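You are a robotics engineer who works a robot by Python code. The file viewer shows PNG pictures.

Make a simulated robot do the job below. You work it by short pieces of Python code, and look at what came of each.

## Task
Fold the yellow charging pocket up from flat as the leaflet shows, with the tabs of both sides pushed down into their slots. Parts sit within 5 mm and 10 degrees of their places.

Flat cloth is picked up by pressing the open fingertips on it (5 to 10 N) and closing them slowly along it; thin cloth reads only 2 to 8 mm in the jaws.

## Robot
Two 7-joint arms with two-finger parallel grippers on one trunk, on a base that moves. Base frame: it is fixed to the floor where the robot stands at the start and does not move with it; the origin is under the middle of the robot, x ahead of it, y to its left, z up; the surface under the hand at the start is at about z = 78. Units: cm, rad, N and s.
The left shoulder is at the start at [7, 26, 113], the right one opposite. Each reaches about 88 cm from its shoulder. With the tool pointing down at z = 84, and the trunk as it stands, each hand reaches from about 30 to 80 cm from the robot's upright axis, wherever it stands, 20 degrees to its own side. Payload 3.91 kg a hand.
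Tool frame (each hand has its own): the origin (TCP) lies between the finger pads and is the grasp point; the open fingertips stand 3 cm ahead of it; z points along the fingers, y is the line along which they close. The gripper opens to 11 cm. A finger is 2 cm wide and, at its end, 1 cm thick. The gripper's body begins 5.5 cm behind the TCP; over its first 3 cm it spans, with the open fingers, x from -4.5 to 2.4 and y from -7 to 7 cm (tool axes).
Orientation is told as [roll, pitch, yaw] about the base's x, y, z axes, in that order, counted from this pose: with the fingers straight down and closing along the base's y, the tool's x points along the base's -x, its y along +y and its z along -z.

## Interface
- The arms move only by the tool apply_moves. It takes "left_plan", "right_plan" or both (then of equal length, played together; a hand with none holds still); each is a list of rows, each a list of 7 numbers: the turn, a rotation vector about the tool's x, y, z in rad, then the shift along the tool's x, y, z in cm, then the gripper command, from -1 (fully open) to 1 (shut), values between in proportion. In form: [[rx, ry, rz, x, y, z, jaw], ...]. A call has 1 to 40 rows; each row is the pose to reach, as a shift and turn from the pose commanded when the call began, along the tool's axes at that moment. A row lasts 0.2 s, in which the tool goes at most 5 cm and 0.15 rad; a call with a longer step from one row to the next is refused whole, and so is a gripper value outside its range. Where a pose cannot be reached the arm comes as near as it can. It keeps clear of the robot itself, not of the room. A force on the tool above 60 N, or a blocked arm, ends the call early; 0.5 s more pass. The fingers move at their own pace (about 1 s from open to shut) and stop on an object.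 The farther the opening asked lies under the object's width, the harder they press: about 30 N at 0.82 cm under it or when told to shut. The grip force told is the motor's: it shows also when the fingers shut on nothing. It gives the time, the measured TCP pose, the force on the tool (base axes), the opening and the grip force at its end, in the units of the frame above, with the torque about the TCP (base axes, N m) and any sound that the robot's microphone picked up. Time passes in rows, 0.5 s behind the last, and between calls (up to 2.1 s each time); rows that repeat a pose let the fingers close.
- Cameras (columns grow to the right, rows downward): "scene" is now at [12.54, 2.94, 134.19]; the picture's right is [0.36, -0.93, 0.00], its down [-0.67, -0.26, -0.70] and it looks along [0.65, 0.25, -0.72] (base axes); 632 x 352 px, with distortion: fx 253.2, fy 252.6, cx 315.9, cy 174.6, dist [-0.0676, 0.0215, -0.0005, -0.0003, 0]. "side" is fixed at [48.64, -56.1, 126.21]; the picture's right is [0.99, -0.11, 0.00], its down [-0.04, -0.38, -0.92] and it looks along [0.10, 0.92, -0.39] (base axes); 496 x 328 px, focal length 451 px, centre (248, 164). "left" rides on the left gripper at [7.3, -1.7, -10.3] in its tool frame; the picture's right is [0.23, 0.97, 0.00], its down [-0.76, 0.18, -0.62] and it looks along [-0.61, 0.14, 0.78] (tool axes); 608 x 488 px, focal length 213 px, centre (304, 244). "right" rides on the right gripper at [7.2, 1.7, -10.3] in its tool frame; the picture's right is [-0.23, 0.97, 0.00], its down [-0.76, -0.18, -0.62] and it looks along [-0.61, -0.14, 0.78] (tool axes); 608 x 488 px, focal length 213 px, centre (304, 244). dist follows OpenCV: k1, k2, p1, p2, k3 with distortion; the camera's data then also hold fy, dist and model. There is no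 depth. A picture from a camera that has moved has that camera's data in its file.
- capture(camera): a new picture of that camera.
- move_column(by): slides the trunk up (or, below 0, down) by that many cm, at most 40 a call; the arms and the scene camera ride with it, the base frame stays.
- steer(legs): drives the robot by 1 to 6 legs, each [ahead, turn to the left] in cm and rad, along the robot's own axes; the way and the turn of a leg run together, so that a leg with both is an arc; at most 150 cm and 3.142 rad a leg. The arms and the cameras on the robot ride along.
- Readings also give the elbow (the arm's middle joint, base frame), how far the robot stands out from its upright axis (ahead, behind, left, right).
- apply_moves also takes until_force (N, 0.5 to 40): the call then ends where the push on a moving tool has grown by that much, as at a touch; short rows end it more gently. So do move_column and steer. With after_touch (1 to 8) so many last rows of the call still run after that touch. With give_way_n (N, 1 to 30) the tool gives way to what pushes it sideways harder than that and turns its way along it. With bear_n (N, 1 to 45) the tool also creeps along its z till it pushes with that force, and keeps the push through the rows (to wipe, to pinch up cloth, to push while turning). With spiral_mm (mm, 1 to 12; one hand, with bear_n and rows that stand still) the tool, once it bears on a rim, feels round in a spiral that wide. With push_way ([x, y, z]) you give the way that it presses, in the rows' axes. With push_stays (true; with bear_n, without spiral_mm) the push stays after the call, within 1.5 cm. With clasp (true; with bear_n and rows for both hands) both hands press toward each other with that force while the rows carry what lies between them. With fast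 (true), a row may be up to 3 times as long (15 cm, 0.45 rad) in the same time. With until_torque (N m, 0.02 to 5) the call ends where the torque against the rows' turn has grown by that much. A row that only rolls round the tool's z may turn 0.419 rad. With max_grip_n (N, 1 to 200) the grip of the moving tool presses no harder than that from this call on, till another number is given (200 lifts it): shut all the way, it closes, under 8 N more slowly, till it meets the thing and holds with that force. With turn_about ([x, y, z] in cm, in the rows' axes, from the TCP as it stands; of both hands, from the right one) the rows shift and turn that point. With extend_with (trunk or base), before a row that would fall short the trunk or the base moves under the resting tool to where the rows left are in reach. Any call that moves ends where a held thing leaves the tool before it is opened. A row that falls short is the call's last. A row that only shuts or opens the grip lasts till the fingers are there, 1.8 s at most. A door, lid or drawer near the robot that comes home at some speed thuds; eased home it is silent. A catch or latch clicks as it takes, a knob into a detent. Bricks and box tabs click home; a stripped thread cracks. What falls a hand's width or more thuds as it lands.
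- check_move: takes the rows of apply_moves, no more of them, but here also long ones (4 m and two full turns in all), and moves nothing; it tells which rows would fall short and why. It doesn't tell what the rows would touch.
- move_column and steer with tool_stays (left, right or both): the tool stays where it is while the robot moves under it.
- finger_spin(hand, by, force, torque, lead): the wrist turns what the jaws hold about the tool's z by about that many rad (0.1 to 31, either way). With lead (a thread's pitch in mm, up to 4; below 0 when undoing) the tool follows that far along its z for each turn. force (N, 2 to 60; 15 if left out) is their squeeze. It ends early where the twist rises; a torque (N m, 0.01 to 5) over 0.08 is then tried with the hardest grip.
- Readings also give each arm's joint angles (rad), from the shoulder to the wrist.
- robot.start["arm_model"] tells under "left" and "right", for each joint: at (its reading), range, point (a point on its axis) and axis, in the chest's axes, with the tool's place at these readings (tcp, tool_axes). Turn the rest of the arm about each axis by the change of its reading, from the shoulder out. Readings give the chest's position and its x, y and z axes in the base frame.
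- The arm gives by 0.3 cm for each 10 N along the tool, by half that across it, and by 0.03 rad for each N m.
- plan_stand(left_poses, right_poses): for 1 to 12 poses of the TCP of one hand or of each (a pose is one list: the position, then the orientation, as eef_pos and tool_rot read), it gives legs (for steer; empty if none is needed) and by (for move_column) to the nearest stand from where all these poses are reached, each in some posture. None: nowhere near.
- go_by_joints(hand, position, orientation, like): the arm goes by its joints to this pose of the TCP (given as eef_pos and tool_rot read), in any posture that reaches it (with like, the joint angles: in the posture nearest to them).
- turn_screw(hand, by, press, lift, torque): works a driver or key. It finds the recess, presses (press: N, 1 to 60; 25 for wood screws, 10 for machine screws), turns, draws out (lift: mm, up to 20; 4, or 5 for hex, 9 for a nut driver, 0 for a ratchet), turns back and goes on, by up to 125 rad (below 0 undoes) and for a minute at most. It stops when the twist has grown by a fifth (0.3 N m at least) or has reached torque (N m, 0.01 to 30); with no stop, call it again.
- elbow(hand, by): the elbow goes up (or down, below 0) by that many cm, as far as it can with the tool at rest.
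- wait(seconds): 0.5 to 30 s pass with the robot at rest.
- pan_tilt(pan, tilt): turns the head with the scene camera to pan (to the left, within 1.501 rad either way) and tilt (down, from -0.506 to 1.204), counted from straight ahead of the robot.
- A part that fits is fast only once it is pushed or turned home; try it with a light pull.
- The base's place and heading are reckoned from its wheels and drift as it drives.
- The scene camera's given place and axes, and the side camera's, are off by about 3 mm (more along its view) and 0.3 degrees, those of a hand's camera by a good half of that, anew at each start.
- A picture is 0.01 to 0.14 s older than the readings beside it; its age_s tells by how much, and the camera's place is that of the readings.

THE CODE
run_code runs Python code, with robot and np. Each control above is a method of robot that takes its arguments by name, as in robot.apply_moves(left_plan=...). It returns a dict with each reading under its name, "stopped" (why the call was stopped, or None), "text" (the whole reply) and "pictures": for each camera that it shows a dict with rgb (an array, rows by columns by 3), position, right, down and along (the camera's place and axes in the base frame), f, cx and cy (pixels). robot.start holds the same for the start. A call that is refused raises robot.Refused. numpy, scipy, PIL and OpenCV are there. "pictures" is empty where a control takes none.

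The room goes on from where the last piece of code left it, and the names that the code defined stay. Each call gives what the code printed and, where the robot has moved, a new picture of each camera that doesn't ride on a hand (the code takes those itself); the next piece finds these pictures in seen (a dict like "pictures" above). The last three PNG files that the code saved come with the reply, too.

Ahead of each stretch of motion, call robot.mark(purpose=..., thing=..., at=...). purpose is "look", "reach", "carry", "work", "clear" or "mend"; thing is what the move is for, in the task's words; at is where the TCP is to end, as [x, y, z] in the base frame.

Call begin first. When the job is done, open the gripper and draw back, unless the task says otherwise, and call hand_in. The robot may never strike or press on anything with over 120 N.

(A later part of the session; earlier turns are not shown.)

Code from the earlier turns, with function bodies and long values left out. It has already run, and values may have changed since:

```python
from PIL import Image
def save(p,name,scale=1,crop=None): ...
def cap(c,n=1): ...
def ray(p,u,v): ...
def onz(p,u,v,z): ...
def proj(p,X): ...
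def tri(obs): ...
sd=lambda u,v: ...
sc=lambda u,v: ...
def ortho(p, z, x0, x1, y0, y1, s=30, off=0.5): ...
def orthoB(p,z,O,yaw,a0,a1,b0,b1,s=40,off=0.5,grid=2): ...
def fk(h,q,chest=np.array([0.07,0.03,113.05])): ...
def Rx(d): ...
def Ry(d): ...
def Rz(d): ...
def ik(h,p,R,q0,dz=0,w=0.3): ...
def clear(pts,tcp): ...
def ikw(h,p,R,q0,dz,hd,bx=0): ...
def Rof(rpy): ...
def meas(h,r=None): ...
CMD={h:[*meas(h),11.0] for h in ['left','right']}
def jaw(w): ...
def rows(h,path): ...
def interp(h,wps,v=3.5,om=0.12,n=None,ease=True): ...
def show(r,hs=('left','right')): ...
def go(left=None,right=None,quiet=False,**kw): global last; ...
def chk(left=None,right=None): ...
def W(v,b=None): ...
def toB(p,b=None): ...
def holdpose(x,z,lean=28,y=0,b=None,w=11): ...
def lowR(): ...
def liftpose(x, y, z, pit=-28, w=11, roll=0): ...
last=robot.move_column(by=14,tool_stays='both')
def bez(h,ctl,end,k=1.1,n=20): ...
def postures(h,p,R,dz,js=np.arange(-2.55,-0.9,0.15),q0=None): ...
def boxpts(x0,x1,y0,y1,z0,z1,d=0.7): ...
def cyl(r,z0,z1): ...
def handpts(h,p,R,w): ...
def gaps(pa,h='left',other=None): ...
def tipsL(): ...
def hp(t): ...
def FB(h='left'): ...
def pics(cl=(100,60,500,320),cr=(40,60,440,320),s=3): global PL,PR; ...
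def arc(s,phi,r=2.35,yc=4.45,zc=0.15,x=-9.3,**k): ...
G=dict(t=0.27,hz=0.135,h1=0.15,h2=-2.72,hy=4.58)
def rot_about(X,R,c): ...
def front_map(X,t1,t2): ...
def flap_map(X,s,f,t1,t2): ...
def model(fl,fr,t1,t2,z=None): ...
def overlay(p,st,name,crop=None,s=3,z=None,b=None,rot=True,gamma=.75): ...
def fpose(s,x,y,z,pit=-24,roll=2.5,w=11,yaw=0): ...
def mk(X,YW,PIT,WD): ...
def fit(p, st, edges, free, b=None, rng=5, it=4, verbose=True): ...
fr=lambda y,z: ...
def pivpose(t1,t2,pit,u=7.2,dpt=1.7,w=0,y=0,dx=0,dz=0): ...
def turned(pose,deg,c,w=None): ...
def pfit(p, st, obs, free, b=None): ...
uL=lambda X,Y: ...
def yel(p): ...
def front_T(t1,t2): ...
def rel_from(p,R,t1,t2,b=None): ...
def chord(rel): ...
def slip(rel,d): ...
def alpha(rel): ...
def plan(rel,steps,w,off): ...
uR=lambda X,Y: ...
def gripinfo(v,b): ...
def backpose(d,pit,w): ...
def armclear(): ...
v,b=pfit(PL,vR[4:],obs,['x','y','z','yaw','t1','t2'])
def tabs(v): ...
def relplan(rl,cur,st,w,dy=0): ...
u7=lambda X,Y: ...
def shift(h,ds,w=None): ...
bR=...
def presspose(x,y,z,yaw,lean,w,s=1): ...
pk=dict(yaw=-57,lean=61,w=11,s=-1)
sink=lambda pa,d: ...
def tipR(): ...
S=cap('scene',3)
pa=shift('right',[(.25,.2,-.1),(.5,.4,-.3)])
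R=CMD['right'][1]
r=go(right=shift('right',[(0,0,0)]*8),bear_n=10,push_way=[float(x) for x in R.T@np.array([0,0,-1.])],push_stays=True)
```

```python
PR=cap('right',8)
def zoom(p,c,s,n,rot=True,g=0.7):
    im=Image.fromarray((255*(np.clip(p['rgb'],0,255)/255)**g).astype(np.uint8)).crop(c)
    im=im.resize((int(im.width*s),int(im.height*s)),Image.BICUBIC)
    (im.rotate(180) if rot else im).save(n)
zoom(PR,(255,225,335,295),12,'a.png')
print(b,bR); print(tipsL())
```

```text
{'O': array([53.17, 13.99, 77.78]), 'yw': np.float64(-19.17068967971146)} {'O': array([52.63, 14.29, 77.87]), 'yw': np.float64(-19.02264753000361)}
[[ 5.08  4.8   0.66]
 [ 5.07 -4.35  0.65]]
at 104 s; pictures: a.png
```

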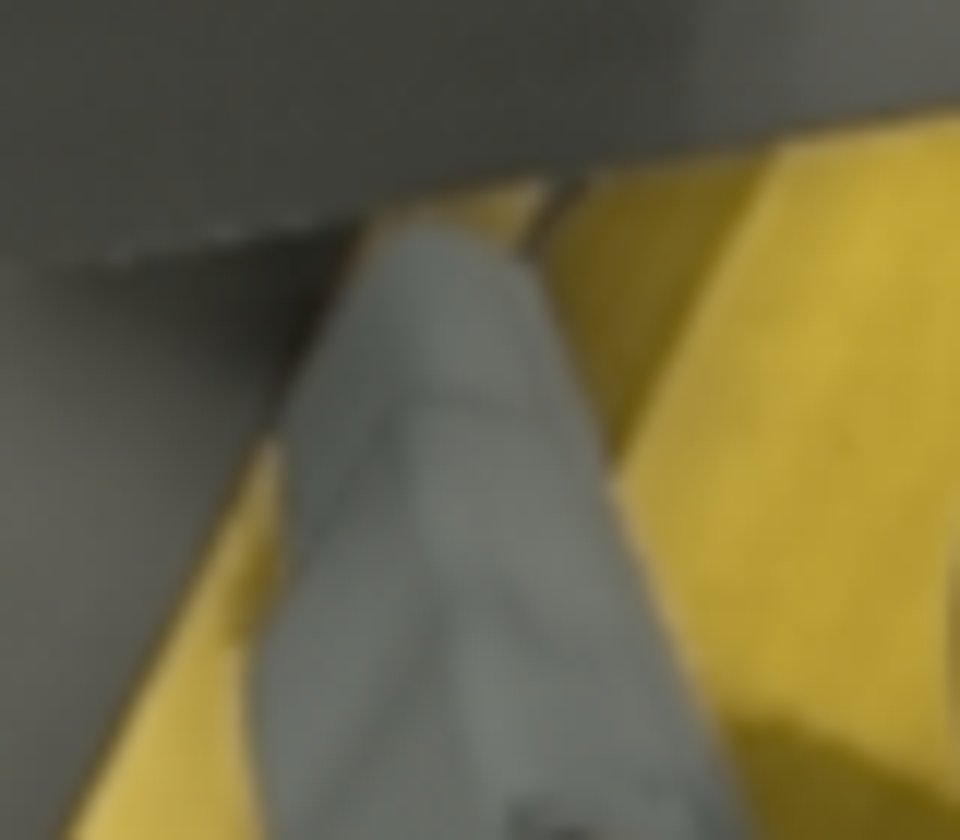

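```python
R=CMD['right'][1]
r=go(right=shift('right',[(0,0,0)]*3),bear_n=4,push_way=[float(x) for x in R.T@np.array([0,0,-1.])],push_stays=True)
print(tipR(),FB('right'),FB('left'))
RL=CMD['left'][1]
r=go(left=shift('left',[(0,0,0)]*5,w=9.6),bear_n=4,push_way=[float(x) for x in RL.T@np.array([0,0,-1.])],push_stays=True)
print(tipR(),FB('right'),FB('left')); print(r['text'])
pics()
```

```text
t 104.7 stopped: None
  right [57.99, 6.15, 83.68] [0.011, 1.057, -2.885] F [-0.2, 0.7, 5.8] T [0.4, -0.02, 0.01] w 10.78 g 0.1 q [0.717, 0.07, -1.587, 1.368, 0.616, -0.991, -2.288] elb [31.75, -25.2, 98.64]
  * left_mean force [-1.81, -1.61, 10.92]
  * left_still pressing with 10
  * right_mean force [-0.35, 0.25, 6.68]
  * right_still pressing with 4
  * right joints allow a turn about the tool's z of [1.571, -2.967]
[5.54 0.18 3.3 ] [-0.41  0.6   5.8 ] [-2.08 -1.97  9.4 ]
t 106.2 stopped: None
  left [59.86, 11.95, 81.45] [0.003, 0.203, -0.323] F [1.0, 0.8, 3.3] T [-0.01, -0.01, -0.02] w 9.63 g 2.3 q [1.326, -0.22, -2.436, 0.405, -1.15, 0.693, 2.053] elb [41.74, 15.75, 116.15]
  * left_mean force [0.8, 1.28, 6.08]
  * left_still pressing with 4
  * right_mean force [-0.38, -0.03, 4.17]
  * right_still pressing with 4
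  * left joints allow a turn about the tool's z of [5.236, -1.047]
[5.89 0.14 3.42] [-0.41 -0.67  4.7 ] [0.69 1.08 3.3 ]
time: 106.2
left_eef_pos: [59.86, 11.95, 81.45]
left_tool_rot: [0.003, 0.203, -0.323]
left_wrist_force: [1.0, 0.8, 3.3]
left_mean force: [0.8, 1.28, 6.08]
left_still pressing with: 4
left_wrist_torque: [-0.01, -0.01, -0.02]
left_width: 9.63
left_grip_force: 2.3
left_joint angles: [1.326, -0.22, -2.436, 0.405, -1.15, 0.693, 2.053]
left_elbow: [41.74, 15.75, 116.15]
right_eef_pos: [58.3, 6.01, 83.82]
right_tool_rot: [0.017, 1.055, -2.881]
right_wrist_force: [-0.6, -0.5, 4.7]
right_mean force: [-0.38, -0.03, 4.17]
right_still pressing with: 4
right_wrist_torque: [0.26, 0.0, 0.01]
right_width: 10.78
right_grip_force: 0.1
right_joint angles: [0.721, 0.07, -1.585, 1.37, 0.613, -0.997, -2.29]
right_elbow: [31.79, -25.26, 98.44]
left joints allow a turn about the tool's z of: [5.236, -1.047]
trunk travel left (down, up): [-78.1, 15.9]
robot x, y, heading: [-0.03, -0.24, 0.0]
stands out: [69.6, 28.4, 32.8, 32.7]
chest position: [-0.12, -0.01, 127.12]
chest axes: [[1.0, -0.0001, 0.0005], [0.0001, 1.0, 0.0], [-0.0005, 0.0, 1.0]]
head pan, tilt: [0.372, 0.799]
at 106 s; pictures: scene, side, a.png, b.png
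```

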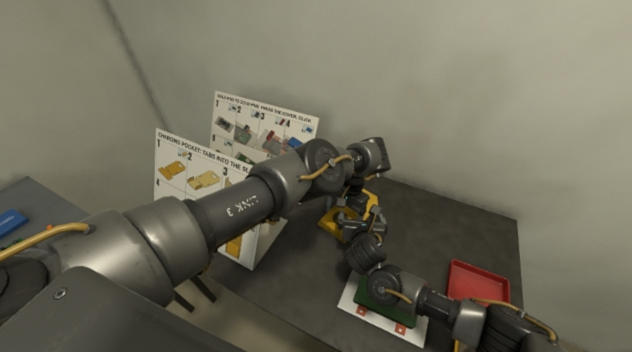

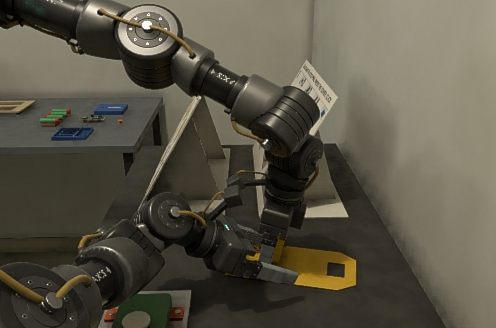

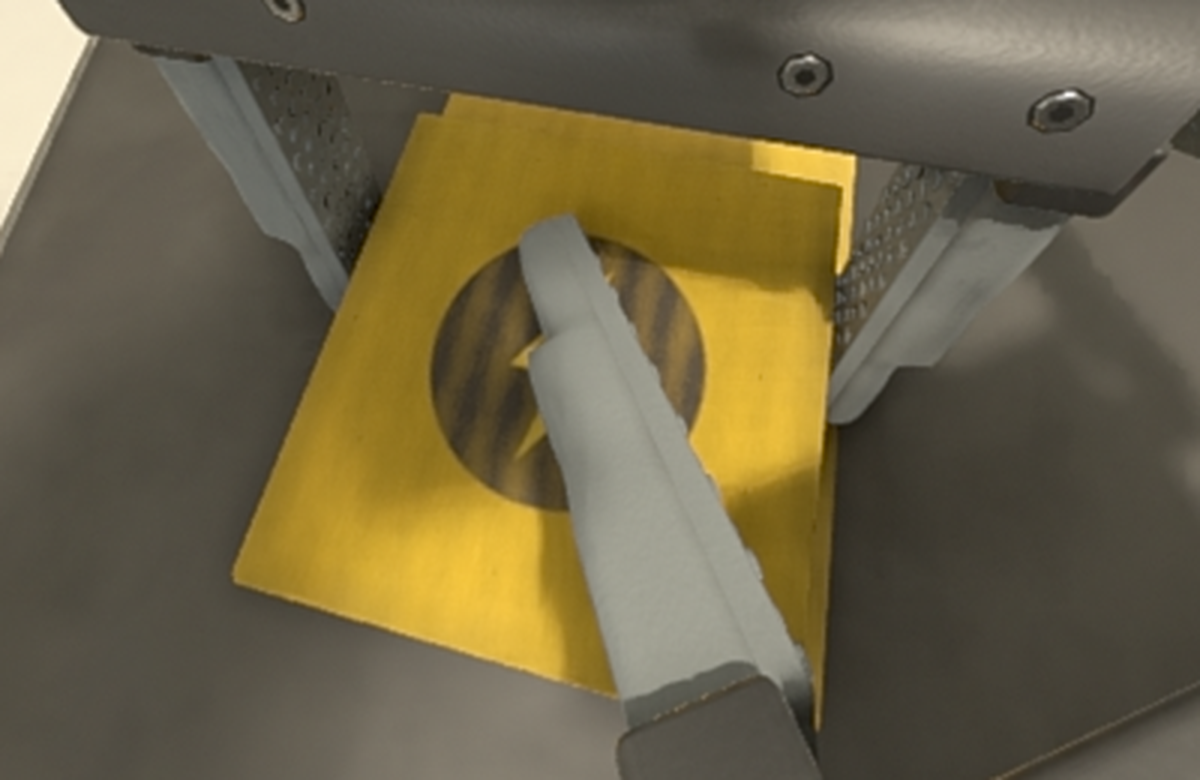

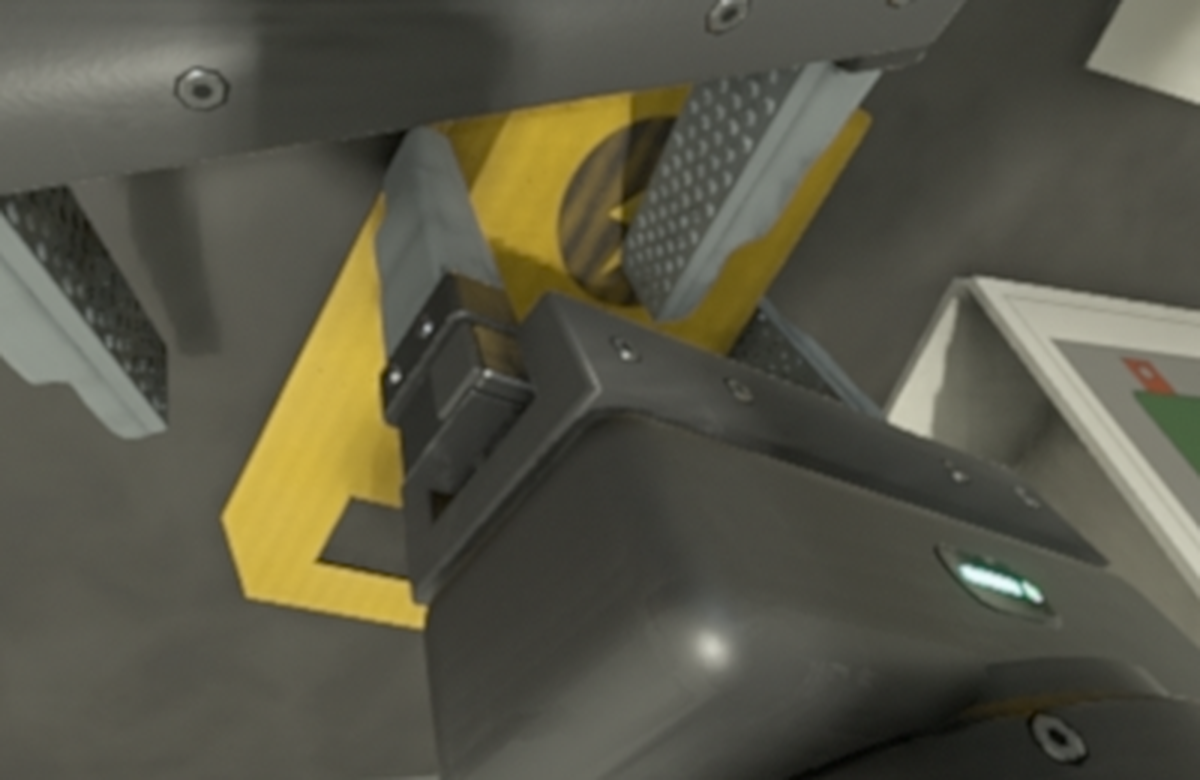

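```python
PR=cap('right',8); PL=cap('left',8)
zoom(PR,(255,225,335,295),12,'a.png')
zoom(PL,(180,70,300,290),5,'b.png')
SD=cap('side',8); zoom(SD,(230,215,330,300),10,'c.png',rot=False)
print(tipsL())
```

```text
[[ 5.15  5.17  0.73]
 [ 5.18 -4.46  0.7 ]]
at 106 s; pictures: a.png, b.png, c.png
```

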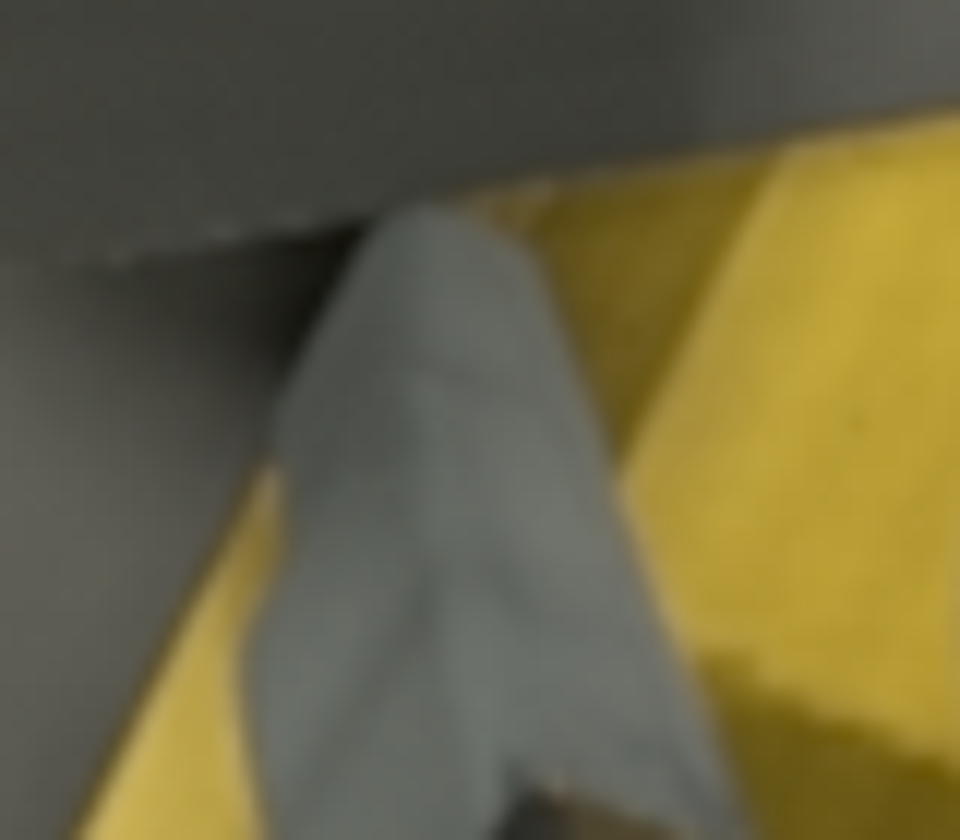

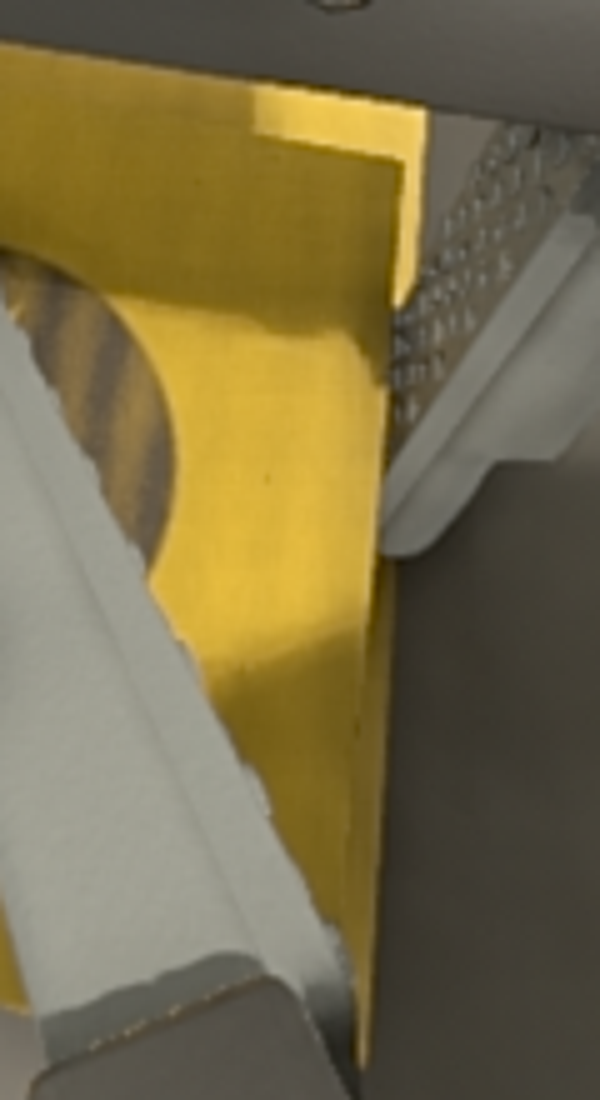

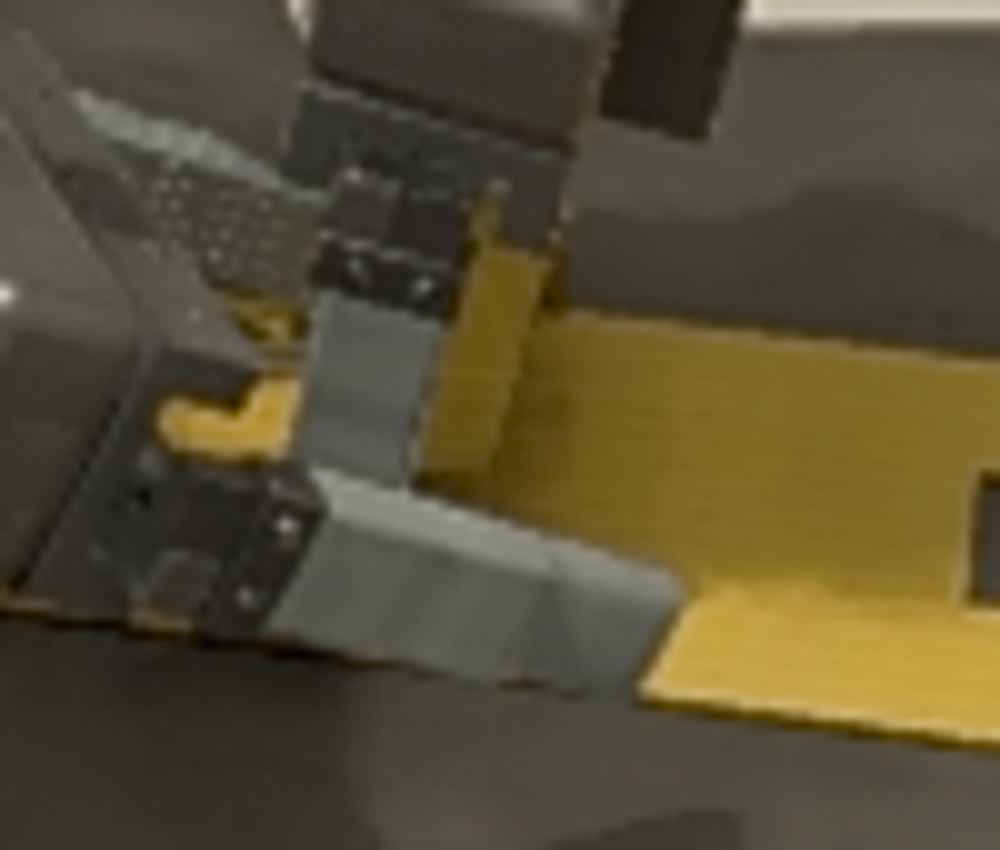

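```python
S2=cap('scene',16)
zoom(S2,(310,185,385,250),13,'a.png',rot=False); zoom(S,(310,185,385,250),13,'c.png',rot=False)
print(G)
v,b2=fit(PL,(90,90,91,86),[(5,0,0),(5,1,0),(5,2,0),(3,1,0),(0,5,None)],['x','y','z','yaw','t2'],b=b)
overlay(PL,v[4:],'b.png',(100,60,500,320),3,z=0,b=b2)
print(b2, toB(W((6,0,3),b2)))
```

```text
{'t': 0.27, 'hz': 0.135, 'h1': 0.15, 'h2': -2.72, 'hy': 4.58}
{'x': -0.02, 'y': 0.14, 'z': 0.35, 'yaw': 0.06, 't2': 86.09} n 33 / 60 med 0.12
{'O': array([53.2 , 14.12, 78.13]), 'yw': np.float64(-19.107505684394233)} [5.75 0.23 3.13]
at 106 s; pictures: a.png, c.png, b.png
```

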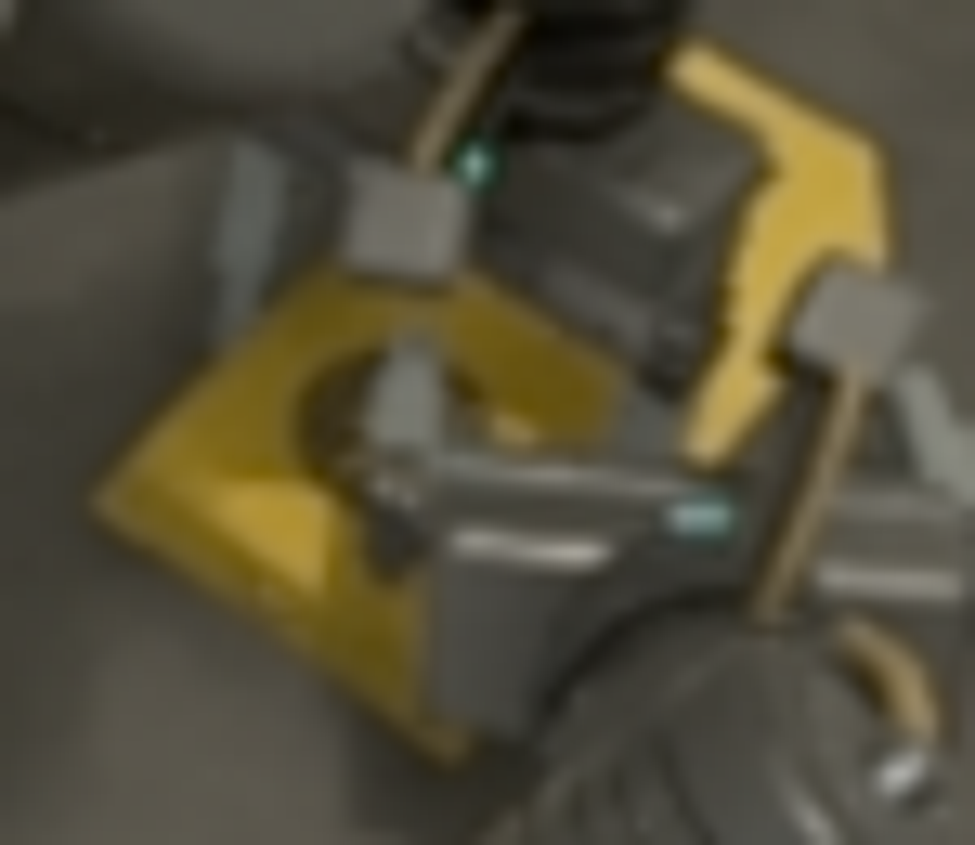

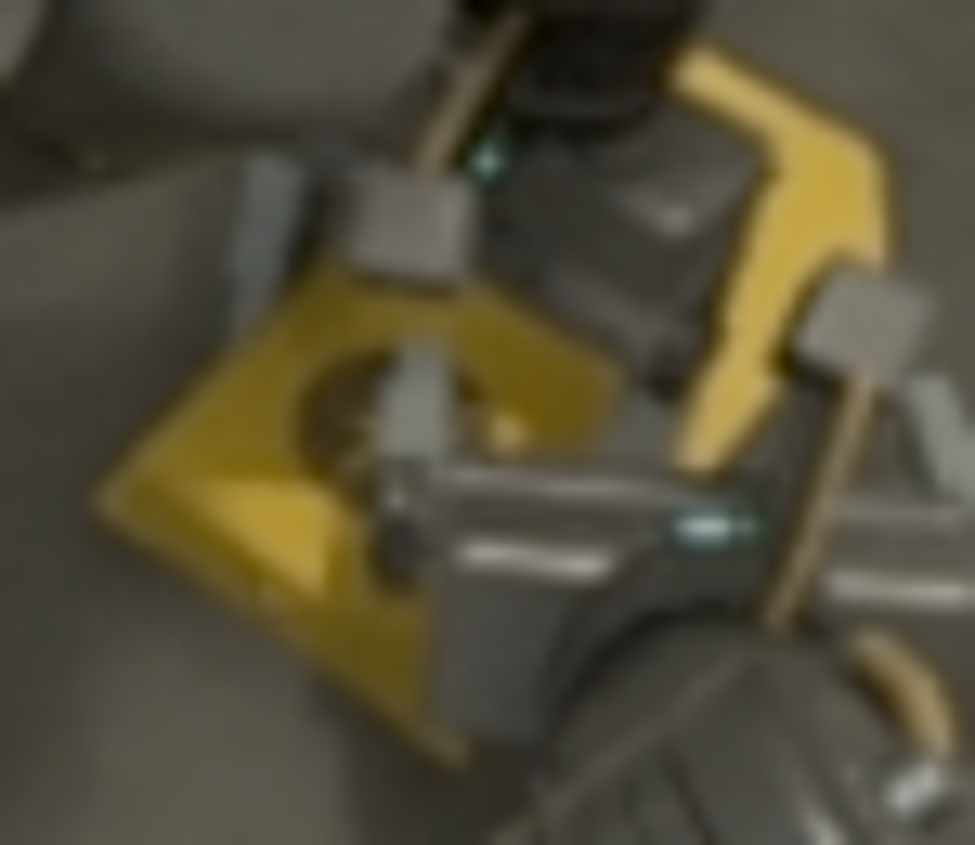

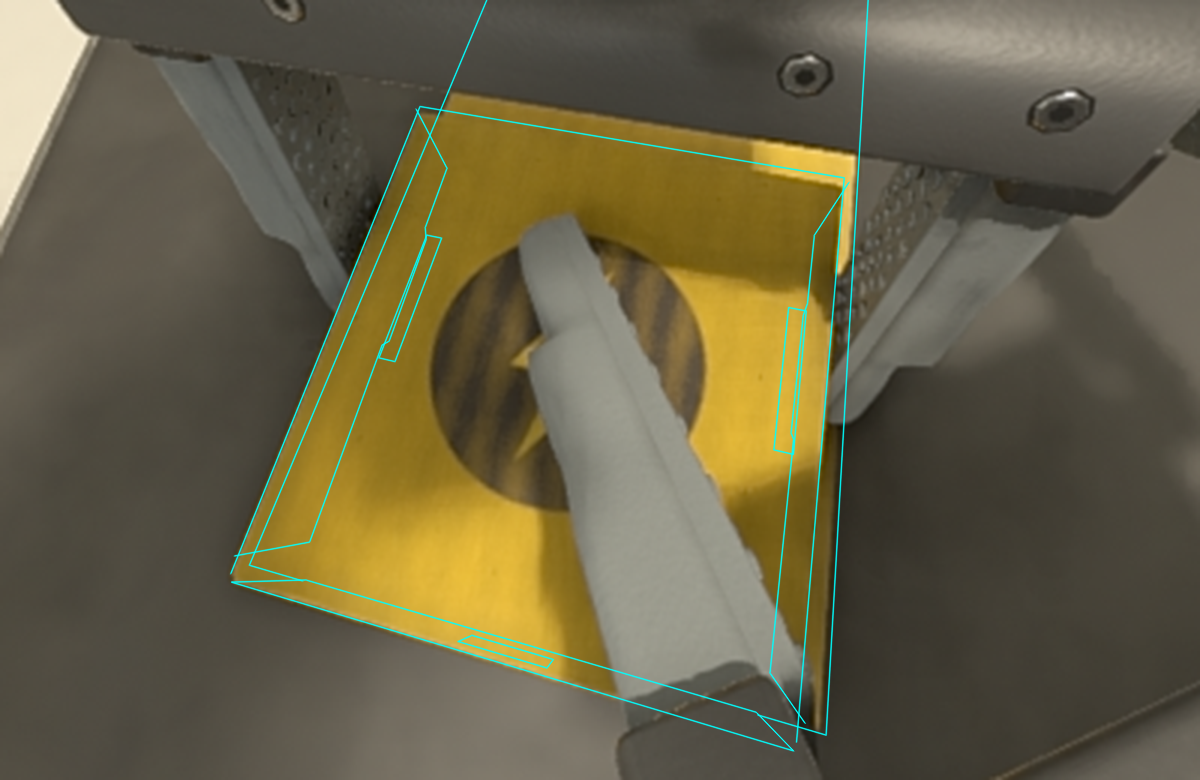

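```python
robot.mark(purpose='work',thing='sides of the yellow charging pocket',at=[float(x) for x in shift('left',[(0,-.14,.1)])[0][0]])
r=go(left=shift('left',[(0,-.07,.15)]+[(0,-.14,.2)]*3,w=9.28))
print(tipR(),FB('right'),FB('left'),tipsL())
R=CMD['right'][1]
robot.mark(purpose='work',thing='tabs of the yellow charging pocket',at=[float(x) for x in meas('right')[0]+np.array([0,0,-.3])])
r=go(right=shift('right',[(0,0,0)]*8),bear_n=14,push_way=[float(x) for x in R.T@np.array([0,0,-1.])],push_stays=True)
print(tipR(),FB('right'),FB('left'),tipsL()); print(r['text'])
pics(); PR=cap('right',8); zoom(PR,(255,225,335,295),12,'c.png')
```

```text
t 108.3 stopped: None
  left [59.83, 11.79, 81.67] [-0.002, 0.206, -0.325] F [0.5, -0.4, -0.7] T [0.02, -0.02, -0.04] w 9.28 g 0.8 q [1.332, -0.216, -2.403, 0.415, -1.173, 0.67, 2.039] elb [41.79, 15.7, 116.44]
  * left_mean force [0.2, -0.04, -0.57]
  * right_mean force [0.0, 0.19, 2.73]
  * right_still pressing with 4
  * left joints allow a turn about the tool's z of [5.236, -1.047]
  * heard click, click
[5.87 0.16 3.01] [-0.28 -0.1   2.2 ] [ 0.6  -0.22 -0.7 ] [[ 5.17  4.82  0.93]
 [ 5.19 -4.46  0.95]]
t 110.0 stopped: None
  right [58.21, 6.19, 83.22] [-0.019, 1.066, -2.914] F [-0.3, -0.1, 14.1] T [0.83, -0.1, -0.03] w 10.78 g 0.1 q [0.71, 0.066, -1.587, 1.351, 0.618, -0.965, -2.272] elb [31.87, -25.42, 98.31]
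  * left_mean force [0.84, 0.97, -0.19]
  * right_mean force [0.13, -0.42, 10.99]
  * right_still pressing with 14
  * right joints allow a turn about the tool's z of [1.571, -2.793]
[5.75 0.33 2.95] [-0.25 -0.19 14.1 ] [ 0.82  0.7  -1.  ] [[ 4.99  4.68  0.96]
 [ 5.   -4.61  0.97]]
time: 110.0
left_eef_pos: [59.61, 11.71, 81.7]
left_tool_rot: [-0.001, 0.206, -0.325]
left_wrist_force: [1.0, 0.4, -1.0]
left_mean force: [0.84, 0.97, -0.19]
left_wrist_torque: [0.02, 0.01, -0.02]
left_width: 9.29
left_grip_force: 0.5
left_joint angles: [1.332, -0.216, -2.405, 0.415, -1.173, 0.668, 2.039]
left_elbow: [41.79, 15.7, 116.44]
right_eef_pos: [58.21, 6.19, 83.22]
right_tool_rot: [-0.019, 1.066, -2.914]
right_wrist_force: [-0.3, -0.1, 14.1]
right_mean force: [0.13, -0.42, 10.99]
right_still pressing with: 14
right_wrist_torque: [0.83, -0.1, -0.03]
right_width: 10.78
right_grip_force: 0.1
right_joint angles: [0.71, 0.066, -1.587, 1.351, 0.618, -0.965, -2.272]
right_elbow: [31.87, -25.42, 98.31]
right joints allow a turn about the tool's z of: [1.571, -2.793]
trunk travel left (down, up): [-78.1, 15.9]
robot x, y, heading: [-0.03, -0.24, 0.0]
stands out: [69.3, 28.4, 32.8, 32.7]
chest position: [-0.06, 0.05, 127.15]
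chest axes: [[1.0, 0.0, 0.0012], [0.0, 1.0, 0.0002], [-0.0012, -0.0002, 1.0]]
head pan, tilt: [0.372, 0.799]
at 110 s; pictures: scene, side, a.png, b.png, c.png
```

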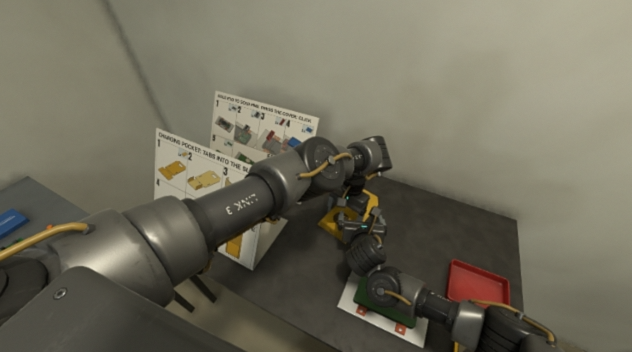

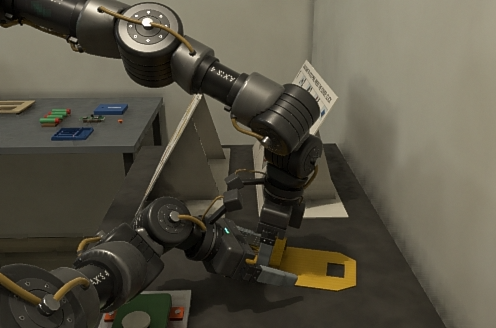

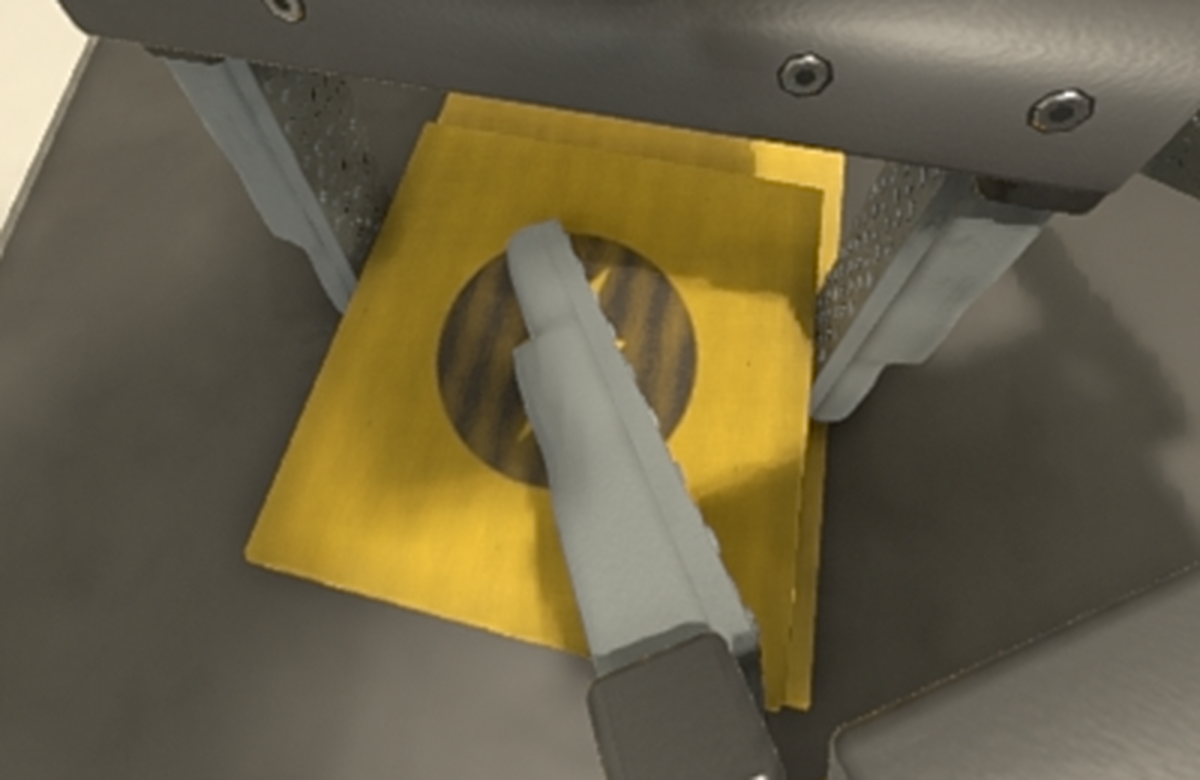

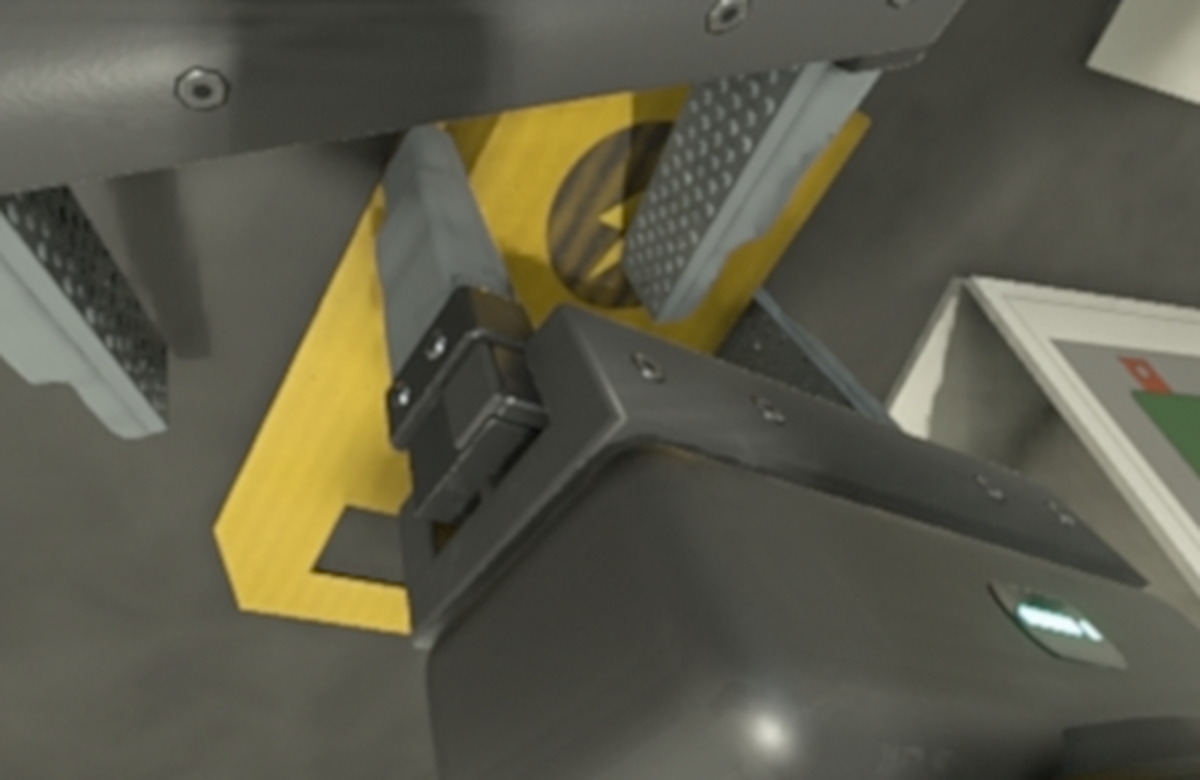

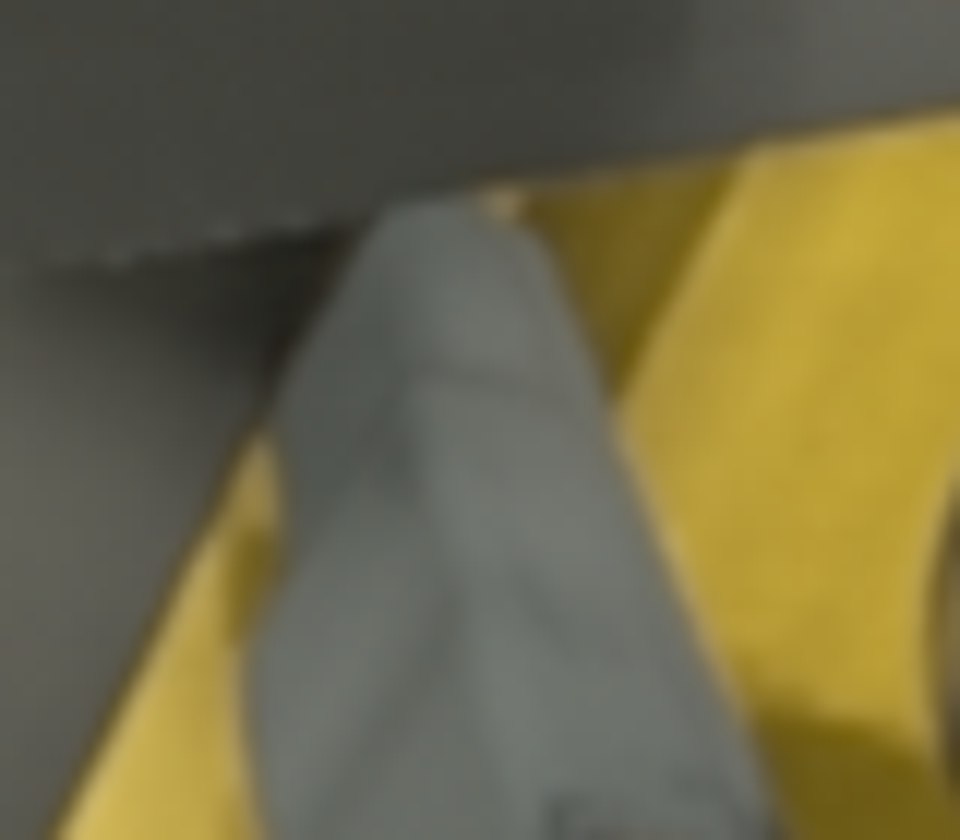

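```python
print(presspose(5.75,.33,2.95,**pk), meas('right'))
PLpressed=cap('left',8)
```

```text
(array([58.27,  6.1 , 83.28]), array([[ 0.47,  0.25,  0.85],
       [ 0.12, -0.97,  0.22],
       [ 0.87,  0.  , -0.48]]), 11) (array([58.21,  6.19, 83.22]), array([[ 0.47,  0.24,  0.85],
       [ 0.11, -0.97,  0.22],
       [ 0.88, -0.01, -0.48]]))
at 110 s; pictures: none, as the robot has not moved
```

```python
Ru=Rof([0.039,1.05,-2.86])
CMD['right']=[meas('right')[0]-np.array([0,0,.55]),Ru,11.]
ds=np.array([(0,0,0),(-.3,-.3,2.2),(-2.4,-2.0,3.1),(-4.4,-5.1,3.7),(-5.0,-9.5,5.5),(-5.0,-15,10),(-4.5,-19,15)])
from scipy.interpolate import PchipInterpolator
L=np.r_[0,np.cumsum(np.linalg.norm(np.diff(ds,axis=0),axis=1))]
st=np.array([.7,1.1,1.4,1.7,2,2.3,2.6,3,3.2,3.2,3,2.2,1.1]); s=np.cumsum(st)/st.sum()*L[-1]
paR=shift('right',PchipInterpolator(L,ds)(s))
Ln=(*meas('left'),9.3)
gaps([(*meas('right'),11)]+paR,'right',other=Ln); chk(right=paR); print(paR[-1][0])
```

```text
stand/other hand/table
 [[14.73 14.78 15.02 15.53 16.77 18.43 20.56 23.11 25.91 27.85 29.57 31.16 32.31 32.86]
 [ 1.86  1.89  2.23  2.03  2.53  3.12  3.62  3.74  4.91  6.83  8.92 10.75 12.2  12.97]
 [ 2.83  3.03  4.1   4.77  5.23  5.56  5.94  6.81  8.18 10.12 12.33 14.53 16.28 17.18]]
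every row is in reach
[ 47.86 -10.37  97.67]
at 110 s; pictures: scene, side
```

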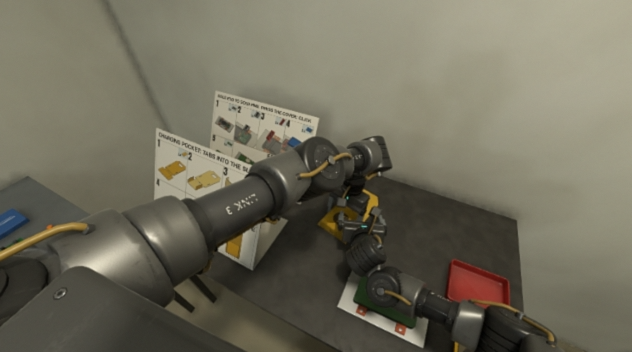

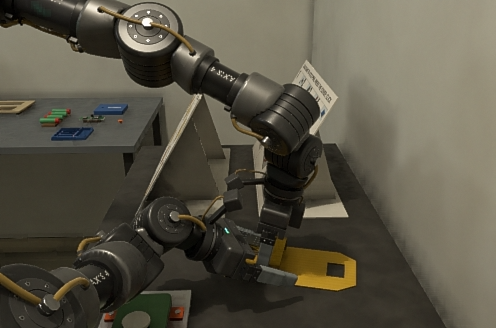

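```python
ds=np.array([(0,0,0),(-.3,-.3,2.2),(-2.4,-2.0,3.1),(-4.4,-5.1,3.9),(-5.8,-9.5,6),(-7.0,-14.5,10.5),(-7.8,-18,15.5)])
L=np.r_[0,np.cumsum(np.linalg.norm(np.diff(ds,axis=0),axis=1))]
s=np.cumsum(st)/st.sum()*L[-1]
paR=shift('right',PchipInterpolator(L,ds)(s))
gaps(paR,'right',other=Ln); chk(right=paR)
robot.mark(purpose='clear',thing='yellow charging pocket',at=[float(x) for x in paR[-1][0]])
r=go(right=paR)
PL=cap('left',8); PR=cap('right',8)
zoom(PL,(100,60,500,320),3,'a.png'); zoom(PR,(0,0,608,488),2,'b.png')
SD=cap('side',8); zoom(SD,(200,215,370,305),7,'c.png',rot=False)
```

```text
stand/other hand/table
 [[14.78 15.02 15.52 16.74 18.38 20.49 22.97 25.11 26.66 28.13 29.47 30.41 30.87]
 [ 1.89  2.24  2.03  2.52  3.    3.53  3.97  5.49  7.61  9.55 11.36 12.59 13.18]
 [ 3.03  4.08  4.75  5.21  5.63  6.13  7.06  8.47 10.43 12.68 14.94 16.74 17.68]]
every row is in reach
t 115.2 stopped: None
  right [45.15, -8.38, 98.18] [0.039, 1.048, -2.86] F [0.3, -0.1, 0.2] T [0.01, 0.02, 0.01] w 10.78 g 0.0 q [1.145, 0.489, -1.794, 2.361, -0.384, -1.67, -1.136] elb [38.33, -41.32, 112.24]
  * right joints allow a turn about the tool's z of [4.189, -1.92]
at 115 s; pictures: scene, side, a.png, b.png, c.png
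```

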